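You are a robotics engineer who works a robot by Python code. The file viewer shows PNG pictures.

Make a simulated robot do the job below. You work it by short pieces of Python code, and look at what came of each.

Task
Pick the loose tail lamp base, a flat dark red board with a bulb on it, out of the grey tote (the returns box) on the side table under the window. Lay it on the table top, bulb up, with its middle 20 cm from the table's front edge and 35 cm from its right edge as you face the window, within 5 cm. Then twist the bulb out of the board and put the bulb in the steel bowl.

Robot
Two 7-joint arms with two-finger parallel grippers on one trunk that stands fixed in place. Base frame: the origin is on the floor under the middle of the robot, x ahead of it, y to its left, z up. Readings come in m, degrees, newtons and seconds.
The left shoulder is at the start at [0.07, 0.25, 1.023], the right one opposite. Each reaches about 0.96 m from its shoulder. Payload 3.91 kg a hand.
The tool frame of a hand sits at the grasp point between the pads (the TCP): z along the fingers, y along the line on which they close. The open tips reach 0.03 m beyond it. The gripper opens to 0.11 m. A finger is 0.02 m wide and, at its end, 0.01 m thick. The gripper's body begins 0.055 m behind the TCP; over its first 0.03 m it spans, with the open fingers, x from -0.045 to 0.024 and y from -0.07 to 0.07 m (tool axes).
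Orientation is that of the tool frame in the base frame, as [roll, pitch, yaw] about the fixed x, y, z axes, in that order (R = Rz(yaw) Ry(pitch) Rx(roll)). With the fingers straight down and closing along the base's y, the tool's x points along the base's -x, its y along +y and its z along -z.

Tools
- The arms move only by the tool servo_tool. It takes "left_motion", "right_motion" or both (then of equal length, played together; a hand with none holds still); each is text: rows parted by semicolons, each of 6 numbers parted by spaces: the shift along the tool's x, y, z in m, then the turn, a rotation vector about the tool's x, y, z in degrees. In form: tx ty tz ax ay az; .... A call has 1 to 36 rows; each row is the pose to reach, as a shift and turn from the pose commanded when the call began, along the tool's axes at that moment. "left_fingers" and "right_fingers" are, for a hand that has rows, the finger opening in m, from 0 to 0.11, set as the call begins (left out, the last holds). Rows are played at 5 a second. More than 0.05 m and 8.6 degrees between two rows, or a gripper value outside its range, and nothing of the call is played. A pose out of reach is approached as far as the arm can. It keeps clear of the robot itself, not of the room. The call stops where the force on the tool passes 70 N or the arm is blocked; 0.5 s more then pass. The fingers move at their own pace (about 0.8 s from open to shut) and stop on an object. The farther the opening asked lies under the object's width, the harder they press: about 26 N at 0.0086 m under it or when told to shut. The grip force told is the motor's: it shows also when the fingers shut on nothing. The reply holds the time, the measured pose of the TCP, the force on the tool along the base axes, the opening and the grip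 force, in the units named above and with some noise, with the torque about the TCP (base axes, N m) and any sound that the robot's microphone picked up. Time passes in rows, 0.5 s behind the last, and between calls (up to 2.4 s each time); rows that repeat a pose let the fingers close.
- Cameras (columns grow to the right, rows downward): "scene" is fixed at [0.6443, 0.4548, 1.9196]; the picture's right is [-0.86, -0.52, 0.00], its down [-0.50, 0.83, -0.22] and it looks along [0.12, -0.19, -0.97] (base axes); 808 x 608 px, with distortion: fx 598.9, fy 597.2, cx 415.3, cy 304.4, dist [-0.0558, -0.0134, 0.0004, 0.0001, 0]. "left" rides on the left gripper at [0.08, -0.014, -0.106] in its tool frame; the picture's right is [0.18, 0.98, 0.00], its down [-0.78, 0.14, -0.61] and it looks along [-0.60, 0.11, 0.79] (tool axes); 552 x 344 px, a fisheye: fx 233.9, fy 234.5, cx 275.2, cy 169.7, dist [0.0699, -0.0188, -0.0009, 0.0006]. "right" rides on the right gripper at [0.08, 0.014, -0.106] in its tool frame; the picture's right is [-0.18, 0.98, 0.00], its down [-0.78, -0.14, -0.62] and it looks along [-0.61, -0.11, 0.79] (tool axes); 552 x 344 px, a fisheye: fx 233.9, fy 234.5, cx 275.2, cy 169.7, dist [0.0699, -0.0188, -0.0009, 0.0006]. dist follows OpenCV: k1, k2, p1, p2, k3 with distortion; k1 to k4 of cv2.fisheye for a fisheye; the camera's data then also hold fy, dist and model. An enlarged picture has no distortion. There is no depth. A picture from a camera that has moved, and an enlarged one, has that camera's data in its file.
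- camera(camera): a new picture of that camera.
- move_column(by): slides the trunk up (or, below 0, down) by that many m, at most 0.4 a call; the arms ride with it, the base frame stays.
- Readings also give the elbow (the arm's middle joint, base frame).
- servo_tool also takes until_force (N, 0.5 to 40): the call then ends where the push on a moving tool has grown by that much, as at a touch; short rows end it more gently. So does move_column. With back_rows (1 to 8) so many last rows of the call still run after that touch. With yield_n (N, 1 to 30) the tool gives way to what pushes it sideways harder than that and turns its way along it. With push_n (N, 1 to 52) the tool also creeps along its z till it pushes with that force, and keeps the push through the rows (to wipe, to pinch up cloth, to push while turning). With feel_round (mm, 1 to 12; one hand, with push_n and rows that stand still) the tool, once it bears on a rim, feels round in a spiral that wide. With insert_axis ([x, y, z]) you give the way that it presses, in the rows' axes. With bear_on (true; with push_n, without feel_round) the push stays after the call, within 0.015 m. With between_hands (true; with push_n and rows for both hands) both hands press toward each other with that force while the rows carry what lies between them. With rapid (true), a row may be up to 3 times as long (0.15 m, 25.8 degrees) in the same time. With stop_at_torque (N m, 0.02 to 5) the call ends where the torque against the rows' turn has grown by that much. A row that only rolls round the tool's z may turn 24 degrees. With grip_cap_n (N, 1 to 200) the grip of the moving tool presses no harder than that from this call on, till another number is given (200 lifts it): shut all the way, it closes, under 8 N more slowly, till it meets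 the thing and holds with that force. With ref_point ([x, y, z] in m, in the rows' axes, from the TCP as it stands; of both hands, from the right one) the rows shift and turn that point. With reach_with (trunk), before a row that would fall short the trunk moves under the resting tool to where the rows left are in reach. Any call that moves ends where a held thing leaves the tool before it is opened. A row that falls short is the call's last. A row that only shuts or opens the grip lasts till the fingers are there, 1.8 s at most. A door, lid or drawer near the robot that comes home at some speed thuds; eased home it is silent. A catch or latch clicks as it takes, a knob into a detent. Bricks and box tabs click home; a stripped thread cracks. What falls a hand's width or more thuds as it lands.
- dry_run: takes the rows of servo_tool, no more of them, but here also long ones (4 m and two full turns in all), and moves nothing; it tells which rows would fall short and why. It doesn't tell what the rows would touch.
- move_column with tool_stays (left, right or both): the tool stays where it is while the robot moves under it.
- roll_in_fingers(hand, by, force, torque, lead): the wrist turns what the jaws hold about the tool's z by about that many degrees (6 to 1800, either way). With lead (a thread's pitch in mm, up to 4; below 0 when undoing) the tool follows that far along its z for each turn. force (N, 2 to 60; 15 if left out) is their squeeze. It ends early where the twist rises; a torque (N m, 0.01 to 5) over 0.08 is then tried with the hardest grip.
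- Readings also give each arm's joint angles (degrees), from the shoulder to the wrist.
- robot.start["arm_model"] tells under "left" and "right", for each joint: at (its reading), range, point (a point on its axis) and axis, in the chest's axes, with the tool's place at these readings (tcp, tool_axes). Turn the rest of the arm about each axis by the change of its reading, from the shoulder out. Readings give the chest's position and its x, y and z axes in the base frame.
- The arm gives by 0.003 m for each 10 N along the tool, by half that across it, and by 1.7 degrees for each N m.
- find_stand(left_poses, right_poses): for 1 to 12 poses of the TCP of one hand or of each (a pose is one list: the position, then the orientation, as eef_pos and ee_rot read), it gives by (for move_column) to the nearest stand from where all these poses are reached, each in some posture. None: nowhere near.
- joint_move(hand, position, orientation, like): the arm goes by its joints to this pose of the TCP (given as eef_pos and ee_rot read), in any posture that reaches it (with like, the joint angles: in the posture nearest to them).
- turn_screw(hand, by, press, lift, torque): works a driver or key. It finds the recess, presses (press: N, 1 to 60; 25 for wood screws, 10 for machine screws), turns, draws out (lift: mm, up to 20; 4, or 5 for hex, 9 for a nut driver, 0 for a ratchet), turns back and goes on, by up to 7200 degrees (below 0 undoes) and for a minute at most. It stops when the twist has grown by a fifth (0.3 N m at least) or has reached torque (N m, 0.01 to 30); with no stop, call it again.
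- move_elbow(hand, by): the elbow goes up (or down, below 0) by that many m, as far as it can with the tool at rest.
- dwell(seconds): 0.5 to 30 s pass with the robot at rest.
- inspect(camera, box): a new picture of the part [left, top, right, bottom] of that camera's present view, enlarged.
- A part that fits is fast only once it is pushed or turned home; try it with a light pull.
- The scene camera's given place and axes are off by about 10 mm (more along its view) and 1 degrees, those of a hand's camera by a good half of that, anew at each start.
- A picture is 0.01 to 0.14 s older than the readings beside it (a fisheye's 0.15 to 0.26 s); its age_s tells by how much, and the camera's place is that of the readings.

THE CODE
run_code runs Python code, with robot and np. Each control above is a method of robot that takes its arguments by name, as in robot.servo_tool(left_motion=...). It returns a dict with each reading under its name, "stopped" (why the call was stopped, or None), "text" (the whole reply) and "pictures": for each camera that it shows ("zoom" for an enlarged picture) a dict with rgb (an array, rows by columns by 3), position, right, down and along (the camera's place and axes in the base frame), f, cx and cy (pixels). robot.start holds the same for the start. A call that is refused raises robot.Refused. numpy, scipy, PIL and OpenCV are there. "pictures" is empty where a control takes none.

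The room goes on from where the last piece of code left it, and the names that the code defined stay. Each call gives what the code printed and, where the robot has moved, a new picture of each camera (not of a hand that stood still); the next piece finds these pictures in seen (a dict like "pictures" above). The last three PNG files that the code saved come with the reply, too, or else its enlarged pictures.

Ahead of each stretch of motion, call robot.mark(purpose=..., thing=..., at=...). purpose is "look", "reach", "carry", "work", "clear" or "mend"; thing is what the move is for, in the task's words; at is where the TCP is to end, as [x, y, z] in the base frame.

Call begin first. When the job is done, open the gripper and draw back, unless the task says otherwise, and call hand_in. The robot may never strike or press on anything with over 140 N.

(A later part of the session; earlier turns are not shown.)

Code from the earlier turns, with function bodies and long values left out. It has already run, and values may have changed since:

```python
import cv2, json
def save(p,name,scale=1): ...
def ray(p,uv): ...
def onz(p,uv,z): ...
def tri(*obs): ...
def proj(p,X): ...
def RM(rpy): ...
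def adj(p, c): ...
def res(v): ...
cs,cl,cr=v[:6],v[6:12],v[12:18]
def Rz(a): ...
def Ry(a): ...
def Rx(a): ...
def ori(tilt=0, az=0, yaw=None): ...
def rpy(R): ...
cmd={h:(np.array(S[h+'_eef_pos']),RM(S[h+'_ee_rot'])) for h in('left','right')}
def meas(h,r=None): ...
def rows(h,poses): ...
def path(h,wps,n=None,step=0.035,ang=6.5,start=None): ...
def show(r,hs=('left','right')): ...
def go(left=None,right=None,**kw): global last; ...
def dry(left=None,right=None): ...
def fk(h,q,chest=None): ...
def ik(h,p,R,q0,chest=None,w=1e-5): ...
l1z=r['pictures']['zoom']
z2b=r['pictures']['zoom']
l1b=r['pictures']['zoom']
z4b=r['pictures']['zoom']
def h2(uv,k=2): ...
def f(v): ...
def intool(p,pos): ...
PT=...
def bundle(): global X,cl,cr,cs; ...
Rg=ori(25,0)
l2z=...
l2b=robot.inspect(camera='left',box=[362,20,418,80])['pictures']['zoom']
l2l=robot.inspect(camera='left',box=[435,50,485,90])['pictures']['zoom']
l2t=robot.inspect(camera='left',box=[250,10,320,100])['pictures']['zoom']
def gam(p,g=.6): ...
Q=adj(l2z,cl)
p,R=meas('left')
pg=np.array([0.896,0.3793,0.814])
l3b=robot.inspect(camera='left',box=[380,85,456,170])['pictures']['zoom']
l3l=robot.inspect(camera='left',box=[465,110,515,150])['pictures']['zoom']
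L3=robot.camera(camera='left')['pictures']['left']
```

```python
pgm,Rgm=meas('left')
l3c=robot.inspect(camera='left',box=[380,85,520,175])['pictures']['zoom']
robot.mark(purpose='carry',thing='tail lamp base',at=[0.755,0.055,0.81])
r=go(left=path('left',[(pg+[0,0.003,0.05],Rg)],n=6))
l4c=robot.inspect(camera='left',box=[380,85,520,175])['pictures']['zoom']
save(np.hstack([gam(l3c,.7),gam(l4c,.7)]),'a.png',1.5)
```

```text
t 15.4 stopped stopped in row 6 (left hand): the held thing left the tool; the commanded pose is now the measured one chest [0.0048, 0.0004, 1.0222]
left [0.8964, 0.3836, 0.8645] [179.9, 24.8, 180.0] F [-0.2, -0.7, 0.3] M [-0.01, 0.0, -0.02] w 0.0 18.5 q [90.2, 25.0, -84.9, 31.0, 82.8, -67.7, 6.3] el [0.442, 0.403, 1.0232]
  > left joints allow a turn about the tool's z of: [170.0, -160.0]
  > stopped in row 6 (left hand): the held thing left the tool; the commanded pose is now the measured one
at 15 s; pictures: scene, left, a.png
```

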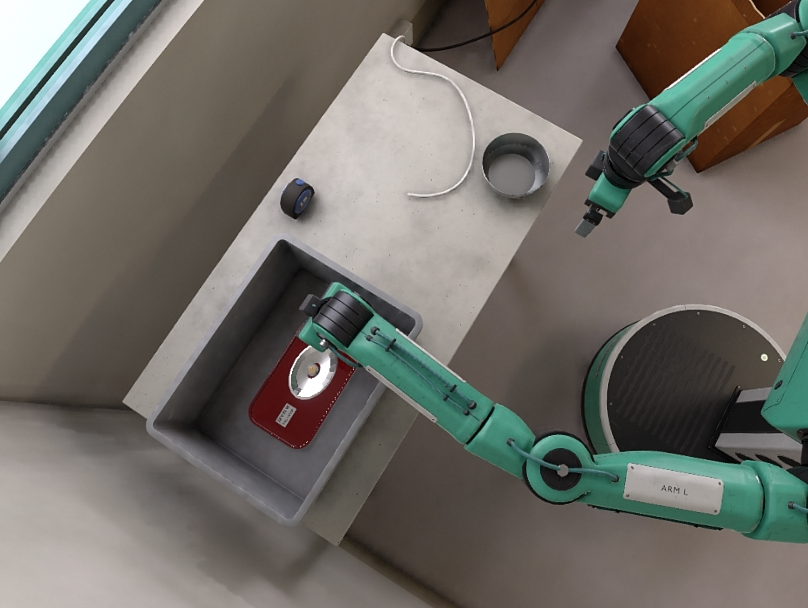

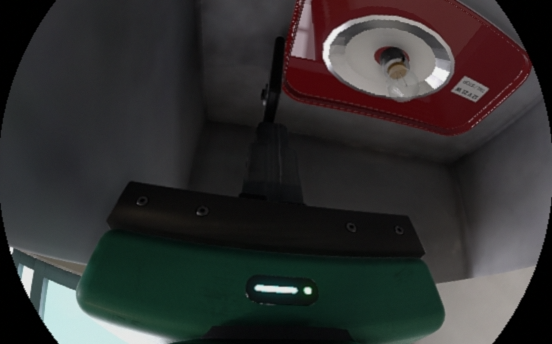

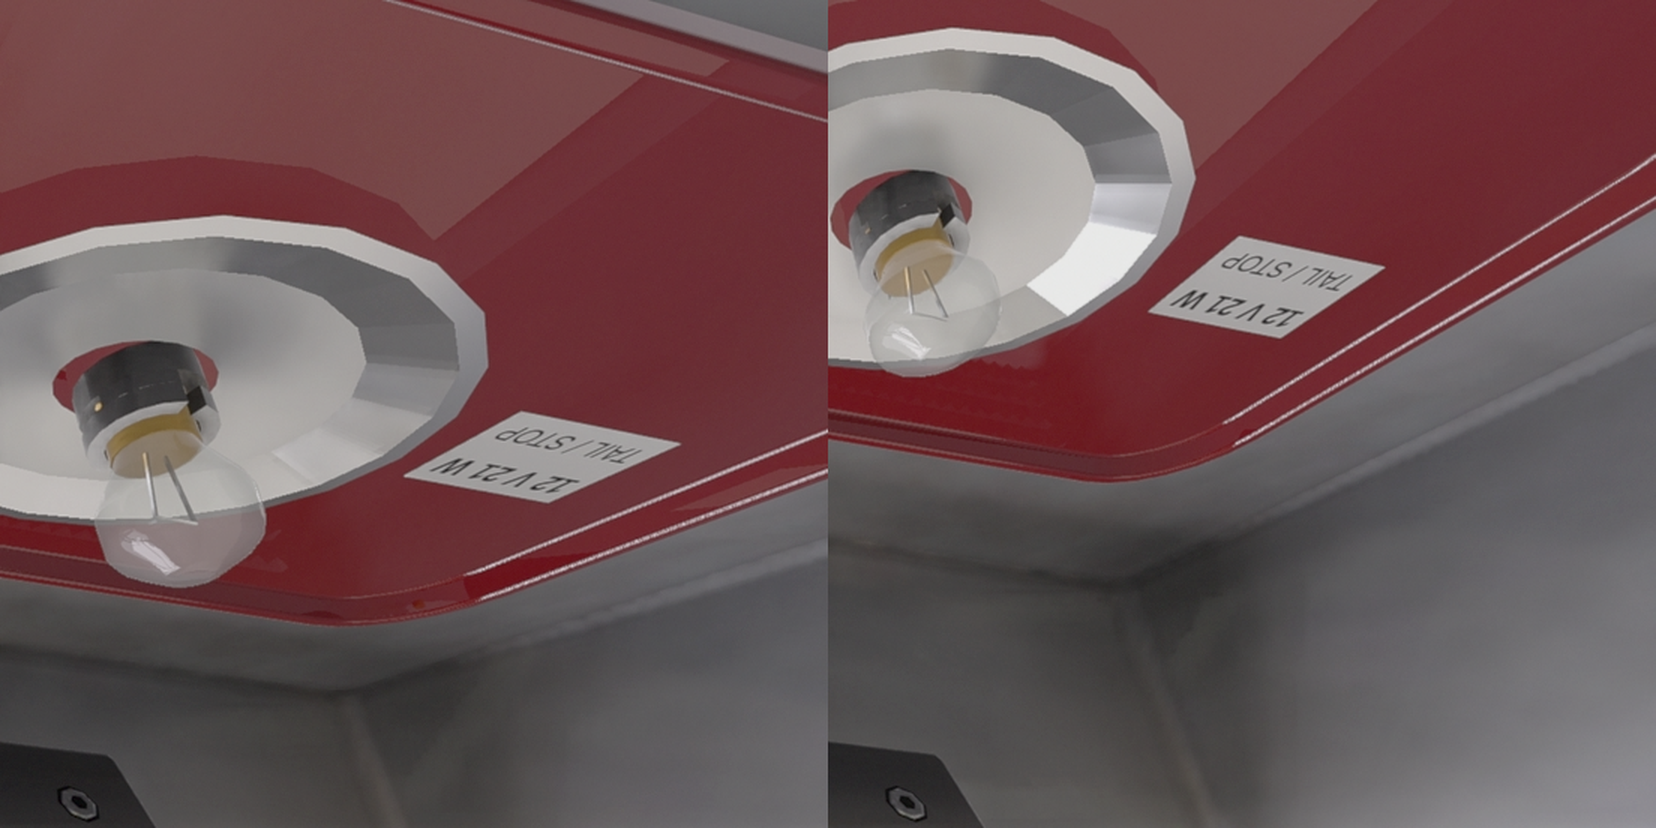

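```python
print(r['text'])
zz2=robot.inspect(camera='scene',box=[120,220,460,560])['pictures']['zoom']
l4t=robot.inspect(camera='left',box=[230,25,320,150])['pictures']['zoom']
save(np.hstack([zz2['rgb'],np.clip(128+2*(zz2['rgb'].astype(int)-z2b['rgb']),0,255).astype(np.uint8)]),'a.png')
save(gam(l4t,.5),'b.png',2)
PT['label'][1].append((1,l3l,h2((72,656)),3))
PT['label2'][1].append((1,l3l,h2((885,557)),3))
PT['cap'][1].append((1,l3b,h2((466,556)),4))
PT['fil'][1].append((1,l3b,h2((583,769)),3))
PT['glass'][1].append((1,l3b,h2((533,745)),8))
bundle()
zb=X['label'][2]
for nm,p,uvs,k,dx in (('before',l3l,[(72,656),(414,463),(885,557),(499,734)],2,0),('gripped',l3c,[(404,476),(521,411),(682,443),(550,502)],1.5,0),('now',l4c,[(1149,312),(1239,236),(1385,266),(1281,338)],1.5,828)):
    print(nm,np.array([onz(adj(p,cl),h2((u-dx,v),k),zb) for u,v in uvs])[:,:2].ravel())
```

```text
time: 15.4
left_eef_pos: [0.8964, 0.3836, 0.8645]
left_ee_rot: [179.9, 24.8, 180.0]
left_force: [-0.2, -0.7, 0.3]
left_moment: [-0.01, 0.0, -0.02]
left_grip_width: 0.0
left_gripper_force: 18.5
left_joint angles: [90.2, 25.0, -84.9, 31.0, 82.8, -67.7, 6.3]
left_elbow: [0.442, 0.403, 1.0232]
right_eef_pos: [0.578, -0.0057, 1.0158]
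right_ee_rot: [-179.9, -0.1, 180.0]
right_force: [-0.5, 0.3, -0.6]
right_moment: [0.0, 0.0, 0.03]
right_grip_width: 0.11
right_gripper_force: 0.0
right_joint angles: [106.7, 16.5, -84.8, 86.4, -74.6, 100.6, -107.9]
right_elbow: [0.4428, -0.3419, 1.1345]
left joints allow a turn about the tool's z of: [170.0, -160.0]
trunk travel left (down, up): [-0.457, 0.483]
chest position: [0.0048, 0.0004, 1.0222]
chest axes: [[1.0, 0.0, -0.005], [0.0, 1.0, -0.0008], [0.005, 0.0008, 1.0]]
stopped in row 6 (left hand): the held thing left the tool; the commanded pose is now the measured one
[ 0.0052  0.0096 -0.0039 -0.0171 -0.0142 -0.0156] [ 0.0006  0.0017 -0.001  -0.0166  0.0152 -0.002 ] [-0.0025  0.004   0.0067 -0.0007  0.0068 -0.0006] 55.976324188476994
FR [ 0.6651 -0.2375  0.7456] [0.0021 0.0032 0.0032]
BR [ 1.1723 -0.2334  0.7457] [0.0036 0.0035 0.0032]
BL [1.1626 0.7325 0.7457] [0.0034 0.0025 0.0032]
FL [0.6551 0.728  0.7455] [0.002  0.0025 0.0032]
legR [ 0.6904 -0.1615 -0.0001] [0.0076 0.008  0.002 ]
legL [ 0.6864  0.6894 -0.0001] [0.0081 0.0083 0.002 ]
cable [0.9151 0.0688 0.7487] [0.0023 0.0022 0.0033]
rimFL [0.7359 0.6956 0.9227] [0.0024 0.0035 0.0042]
glass [0.8738 0.4757 0.7945] [0.0015 0.001  0.0014]
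cap [0.8739 0.4756 0.779 ] [0.0014 0.0009 0.0013]
sock [0.8731 0.4755 0.7765] [0.0016 0.001  0.0017]
label [0.884  0.5552 0.7618] [0.0015 0.0011 0.0013]
tabN [0.8844 0.3816 0.8177] [0.0019 0.0009 0.0025]
tabF [0.9194 0.3822 0.8189] [0.002  0.0009 0.0023]
tabB [0.884  0.3818 0.7616] [0.0021 0.0009 0.0034]
label2 [0.8606 0.5954 0.7624] [0.0015 0.0013 0.0013]
fil [0.8737 0.4796 0.7947] [0.0014 0.0009 0.0012]
before [0.8832 0.5535 0.8605 0.5529 0.8602 0.594  0.8829 0.5948]
gripped [0.8854 0.5585 0.8622 0.5576 0.8618 0.5997 0.8849 0.6006]
now [0.882  0.5539 0.8594 0.5527 0.8582 0.5934 0.8811 0.5947]
at 15 s; pictures: a.png, b.png
```

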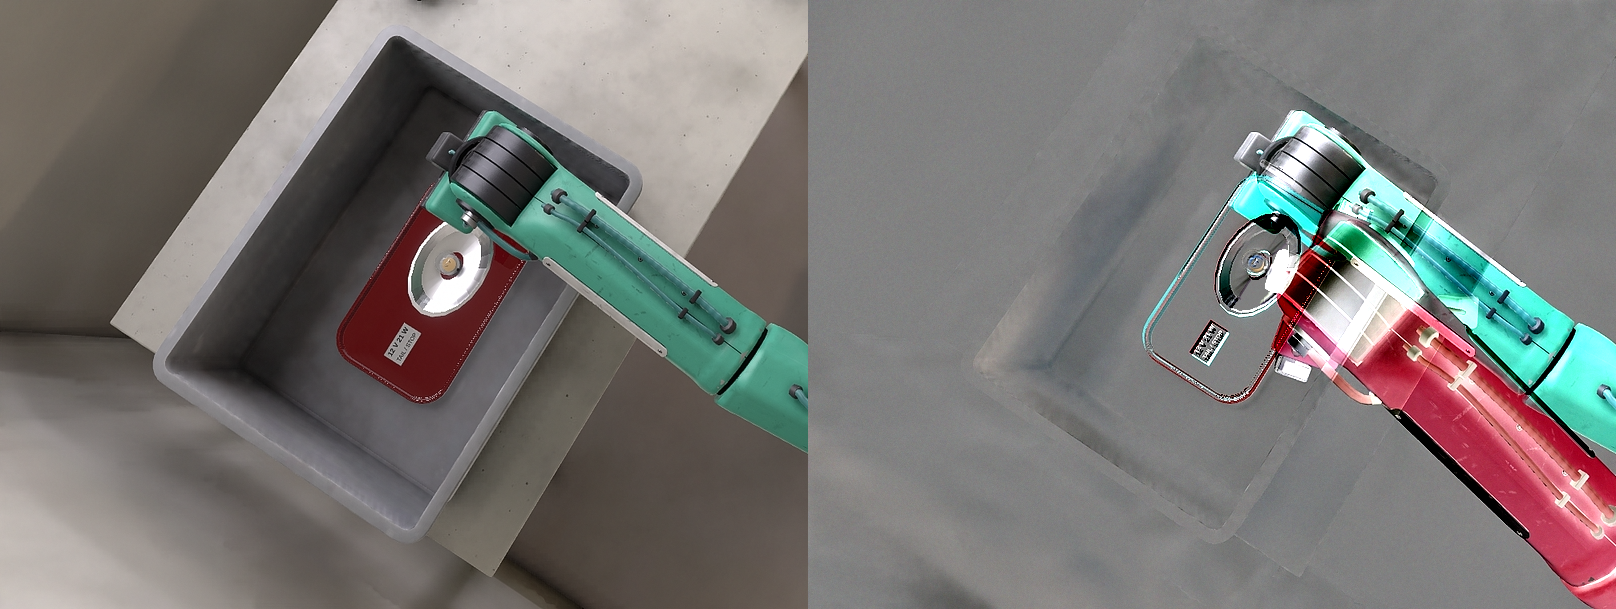

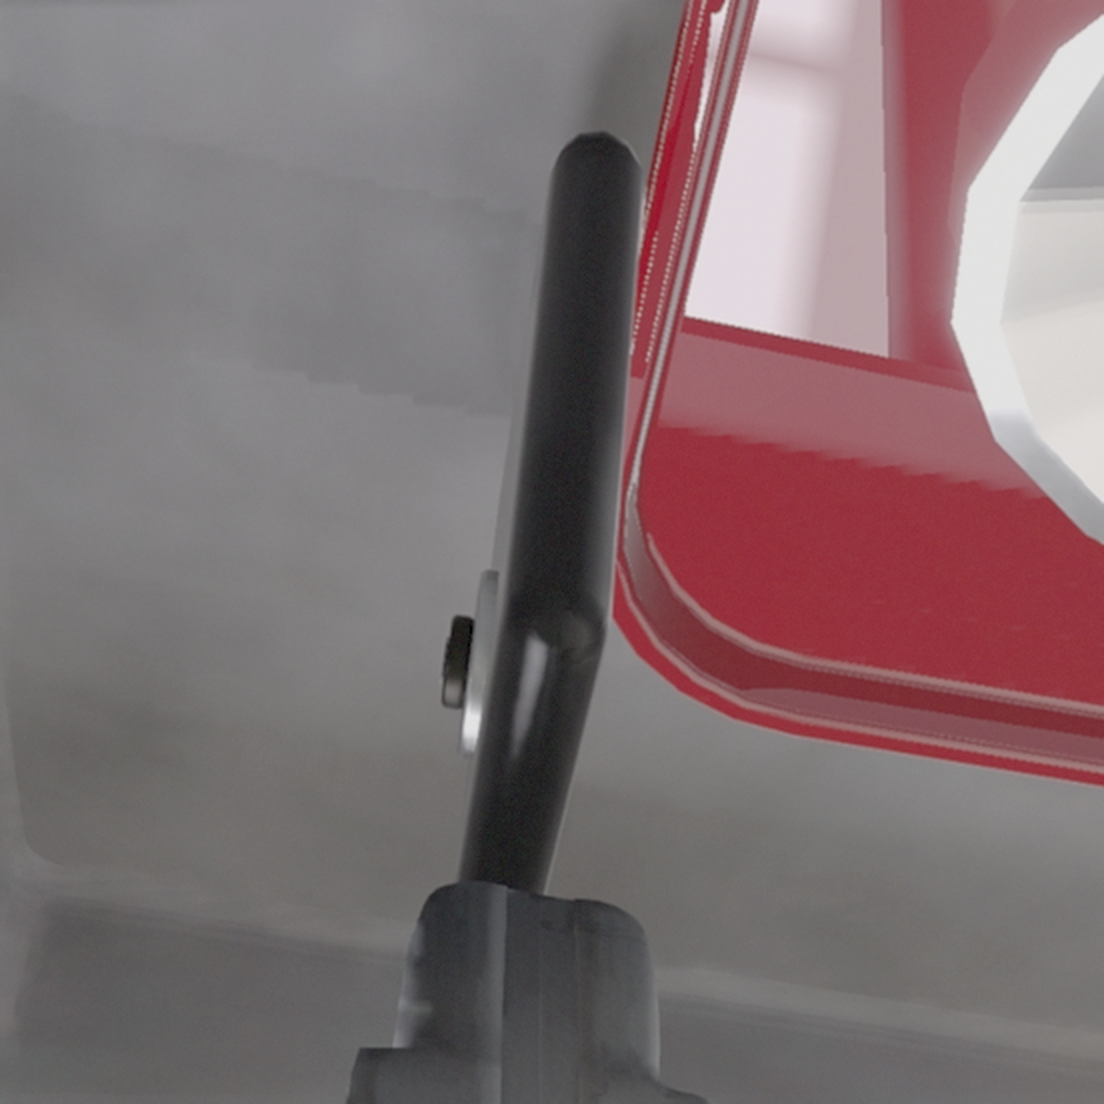

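```python
pg=np.array([0.896,0.3825,0.807])
robot.mark(purpose='mend',thing='tail lamp base',at=pg.tolist())
ps=[cmd['left']]*2+path('left',[(pg,Rg)],n=5)
r=go(left=ps,left_fingers=0.03,until_force=5)
```

```text
t 18.7 stopped None chest [0.0049, 0.0004, 1.0222]
left [0.8958, 0.3828, 0.8081] [-180.0, 24.8, -179.9] F [-0.4, 0.3, -0.4] M [-0.01, 0.02, -0.03] w 0.03 0.1 q [85.5, 24.4, -83.6, 29.8, 81.5, -63.6, 5.9] el [0.4439, 0.3979, 0.9937]
  > left joints allow a turn about the tool's z of: [170.0, -160.0]
at 19 s; pictures: scene, left
```

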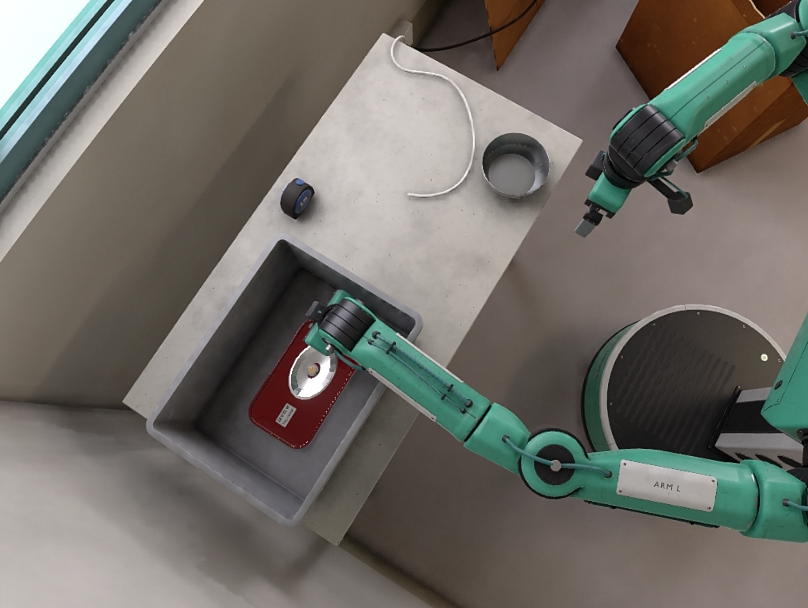

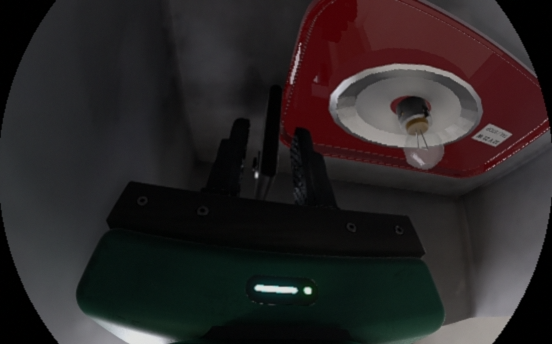

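```python
l5t=robot.inspect(camera='left',box=[215,75,345,205])['pictures']['zoom']
ims=[robot.inspect(camera='left',box=[215,75,345,205])['pictures']['zoom']['rgb'].astype(float) for i in range(3)]
im=(255*(np.mean(ims,0)/255)**.5).astype(np.uint8)
save(im,'a.png',2)
print({k:v for k,v in l5t.items() if k!='rgb'})
```

```text
{'position': array([0.7785, 0.3691, 0.8688]), 'right': array([-0.1626,  0.984 , -0.0732]), 'down': array([0.4452, 0.1393, 0.8845]), 'along': array([ 0.8805,  0.1113, -0.4607]), 'f': 928.6, 'cx': 254.6, 'cy': 405.2, 'age_s': 0.236}
at 19 s; pictures: a.png
```

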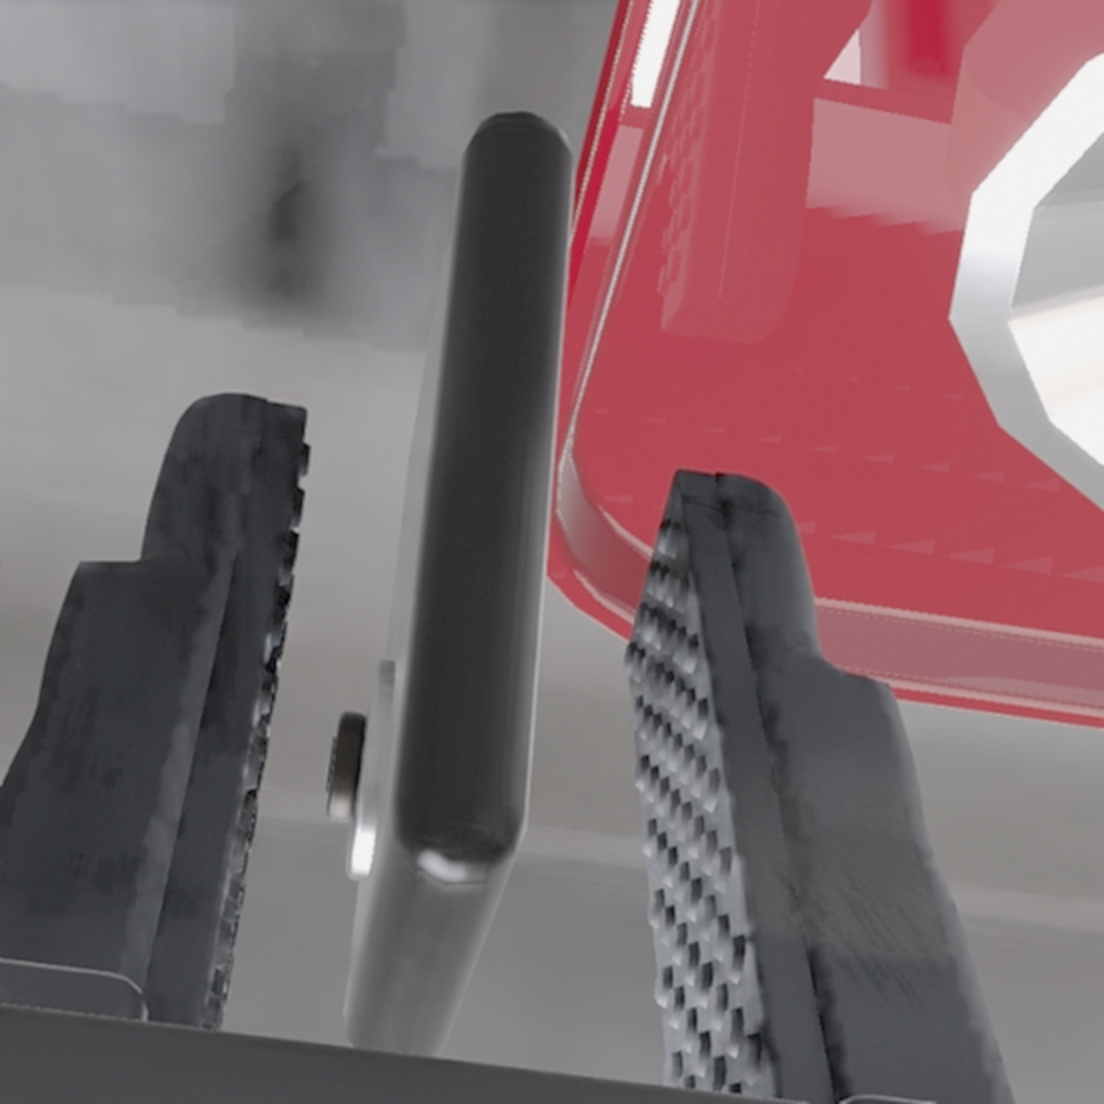

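```python
for n in('label','label2','cap','fil','glass'): PT[n][1].pop()
import io,contextlib
with contextlib.redirect_stdout(io.StringIO()): bundle()
print(cl,X['label'])
r=go(left=[cmd['left']],left_fingers=0.0)
pgm,Rgm=meas('left')
BOX=[250,60,530,190]
g0=robot.inspect(camera='left',box=BOX)['pictures']['zoom']
robot.mark(purpose='carry',thing='tail lamp base',at=[0.755,0.055,0.81])
r=go(left=[(pg+[0,0,d],Rg) for d in (.001,.002,.003,.004,.005,.005,.005)])
g1=robot.inspect(camera='left',box=BOX)['pictures']['zoom']
save(np.hstack([gam(g0,.7),gam(g1,.7)]),'a.png',1.5)
```

```text
[ 0.0017  0.0029 -0.0052 -0.0139  0.0055 -0.0005] [0.8787 0.5491 0.7704]
t 19.5 stopped None chest [0.0048, 0.0004, 1.0222]
left [0.897, 0.3828, 0.8073] [179.3, 25.2, 179.8] F [-0.4, -0.6, -0.3] M [0.18, -0.09, 0.11] w 0.0127 26.0 q [85.5, 24.9, -84.1, 31.2, 80.8, -63.3, 7.0] el [0.4421, 0.3999, 0.9919]
  > left joints allow a turn about the tool's z of: [170.0, -160.0]
t 20.9 stopped None chest [0.0049, 0.0005, 1.0222]
left [0.897, 0.3828, 0.8127] [179.9, 25.2, 179.9] F [0.3, 0.4, -1.2] M [0.02, 0.03, 0.06] w 0.0126 25.9 q [85.8, 25.1, -83.6, 31.4, 81.0, -63.8, 6.8] el [0.4426, 0.4017, 0.9994]
  > left joints allow a turn about the tool's z of: [170.0, -160.0]
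at 21 s; pictures: scene, left, a.png
```

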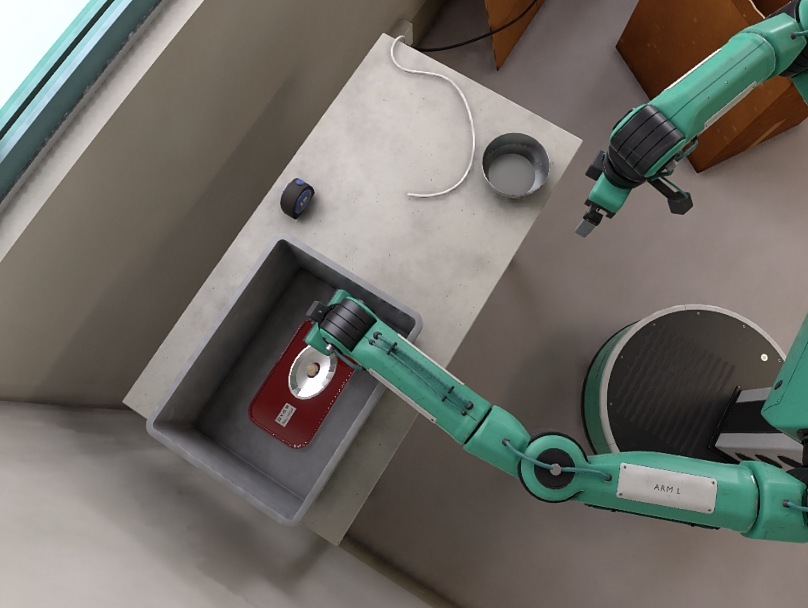

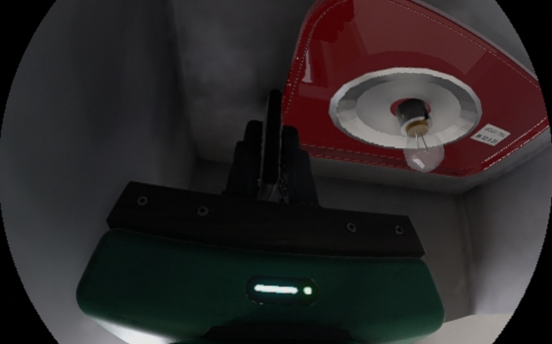

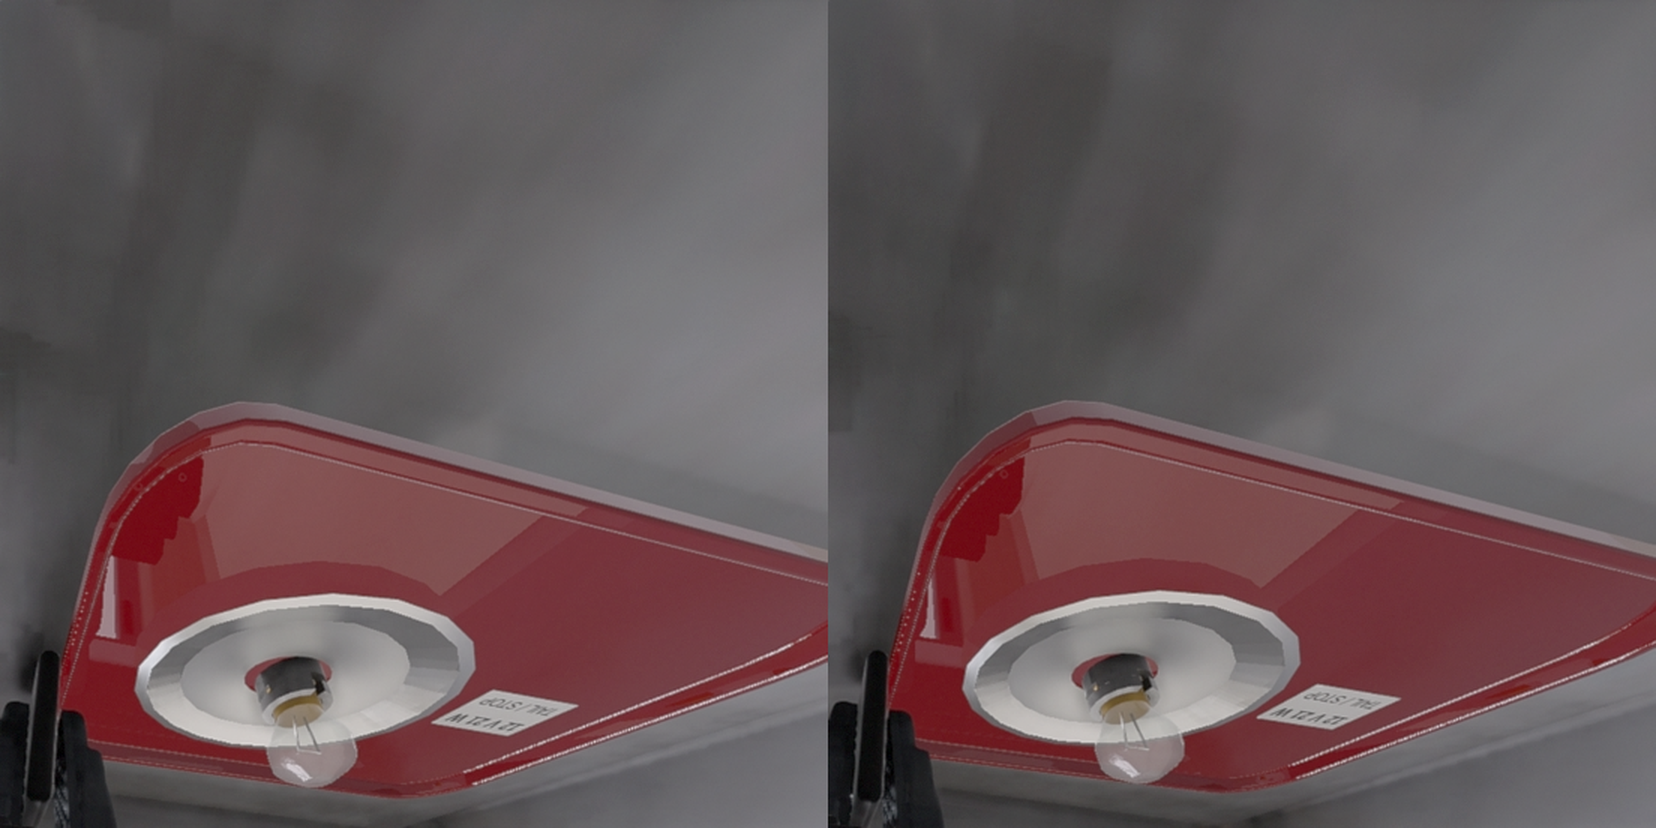

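```python
r=go(left=[(pg+[0,0,d],Rg) for d in (.007,.010,.013,.016,.019,.022,.024,.025,.025)])
g2=robot.inspect(camera='left',box=BOX)['pictures']['zoom']
l6t=robot.inspect(camera='left',box=[215,75,345,205])['pictures']['zoom']
save(np.hstack([gam(g1,.7),gam(g2,.7)]),'a.png',1.5);save(gam(l6t,.5),'b.png',2)
```

```text
t 22.8 stopped None chest [0.0051, 0.0006, 1.0222]
left [0.8954, 0.3832, 0.8321] [-179.7, 25.2, -179.9] F [-0.4, 0.3, -1.8] M [-0.24, -0.03, 0.02] w 0.0126 26.2 q [87.1, 25.6, -83.0, 32.3, 80.9, -65.4, 7.1] el [0.4398, 0.4078, 1.0075]
  > left joints allow a turn about the tool's z of: [170.0, -160.0]
at 23 s; pictures: scene, left, a.png, b.png
```

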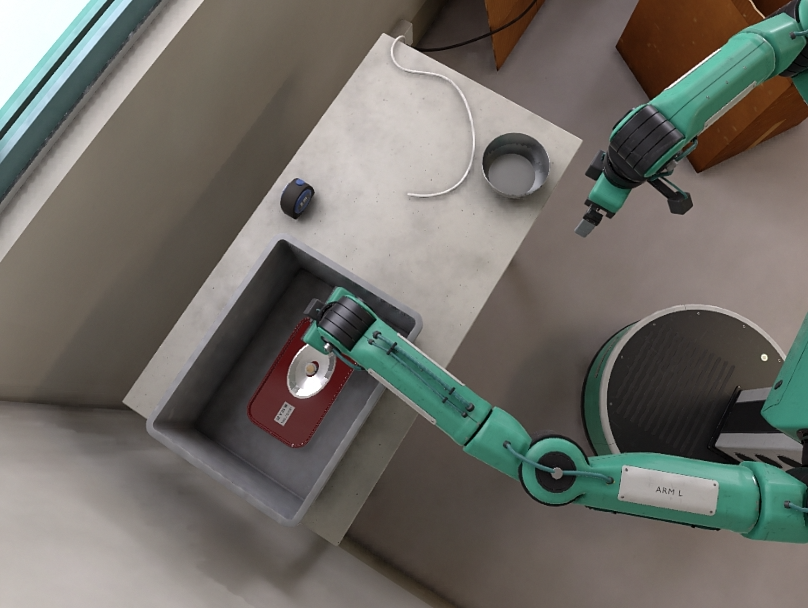

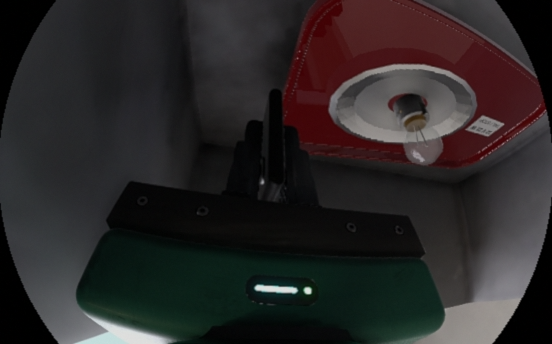

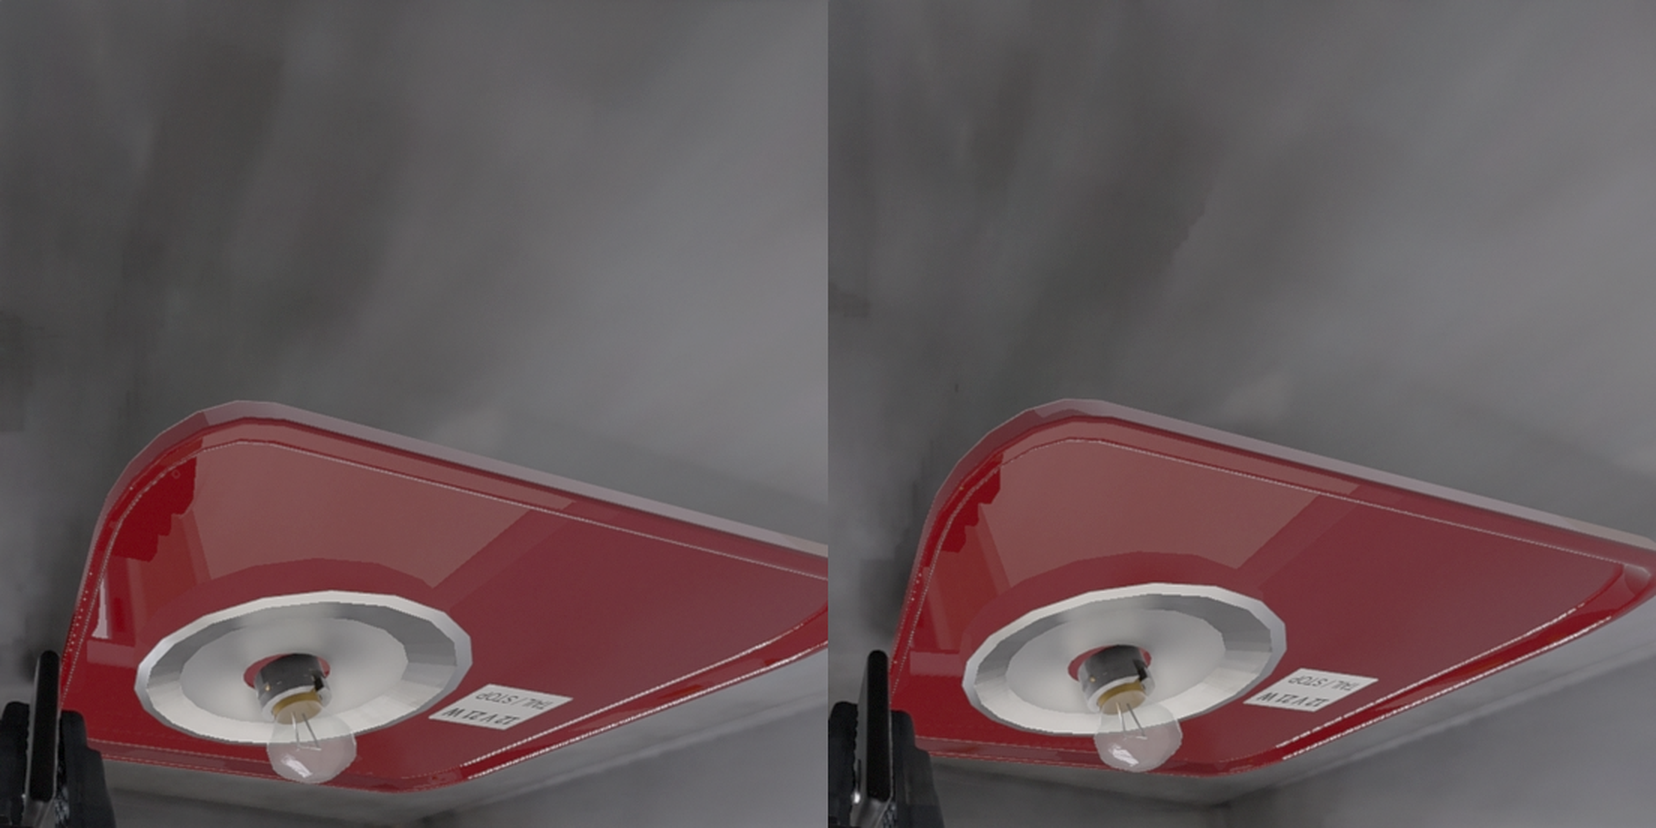

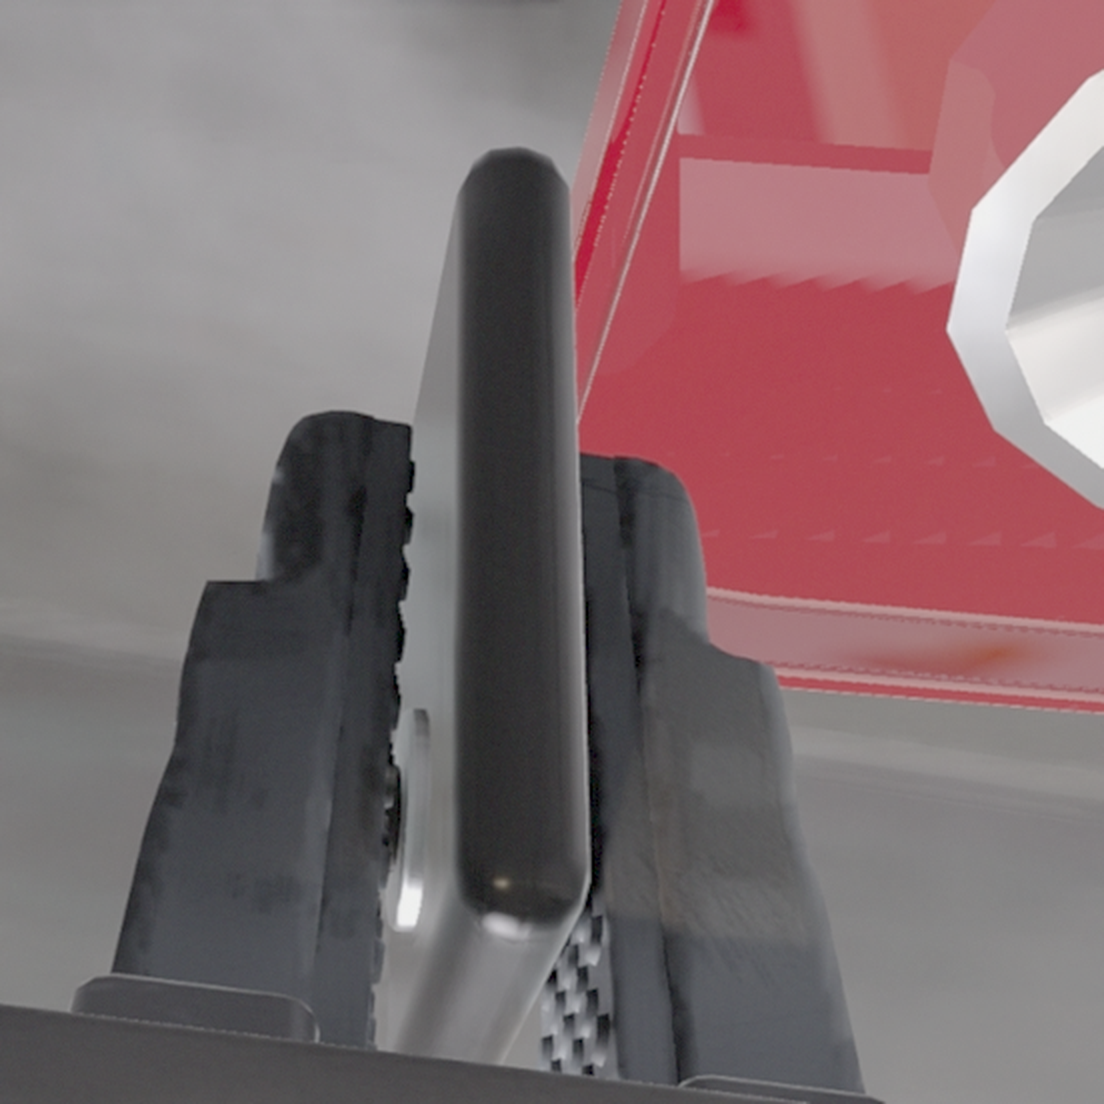

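```python
Rl=Rx(4.5)@Rg
r=go(left=path('left',[(pg+[0,0.008,0.065],Rl)],n=7))
g3=robot.inspect(camera='left',box=BOX)['pictures']['zoom']
l7t=robot.inspect(camera='left',box=[215,75,345,205])['pictures']['zoom']
def track(a,b,pts):
    ga,gb=[cv2.cvtColor(gam(x,.6),cv2.COLOR_RGB2GRAY) for x in (a,b)]
    out=[]
    for u,v in np.round(pts).astype(int):
        t=ga[v-12:v+13,u-12:u+13];u0,v0=max(u-40,0),max(v-40,0)
        m=cv2.matchTemplate(cv2.resize(gb[v0:v+41,u0:u+41],None,fx=4,fy=4,interpolation=cv2.INTER_CUBIC),cv2.resize(t,None,fx=4,fy=4,interpolation=cv2.INTER_CUBIC),cv2.TM_CCOEFF_NORMED)
        _,sc,_,loc=cv2.minMaxLoc(m);out.append((loc[0]/4+u0+12-u,loc[1]/4+v0+12-v,round(sc,2)))
    return out
tp=[((1252-828)/1.5,700/1.5),((1365-828)/1.5,685/1.5),((1124-828)/1.5,705/1.5),((1280-828)/1.5,645/1.5),((970-828)/1.5,680/1.5)]
print(track(g2,g3,tp),track(g2,g0,tp))
save(np.hstack([gam(g2,.7),gam(g3,.7)]),'a.png',1.5);save(np.hstack([gam(l6t,.5),gam(l7t,.5)]),'b.png',1.5)
```

```text
t 24.7 stopped None chest [0.005, 0.0006, 1.0222]
left [0.8955, 0.3901, 0.8727] [174.9, 24.9, 177.9] F [0.3, 0.0, -2.1] M [-0.19, -0.07, 0.0] w 0.0126 26.2 q [90.5, 25.1, -84.2, 32.3, 77.4, -69.0, 7.3] el [0.4413, 0.3982, 1.0286]
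  > left joints allow a turn about the tool's z of: [170.0, -160.0]
[(np.float64(-0.25), np.float64(0.0), 0.99), (np.float64(-0.25), np.float64(0.0), 0.99), (np.float64(0.0), np.float64(0.0), 0.97), (np.float64(-0.25), np.float64(0.0), 0.98), (np.float64(0.0), np.float64(0.0), 0.96)] [(np.float64(10.0), np.float64(14.0), 0.95), (np.float64(18.75), np.float64(17.25), 0.92), (np.float64(2.0), np.float64(8.75), 0.97), (np.float64(11.0), np.float64(13.25), 0.99), (np.float64(0.25), np.float64(3.25), 0.95)]
at 25 s; pictures: scene, left, a.png, b.png
```

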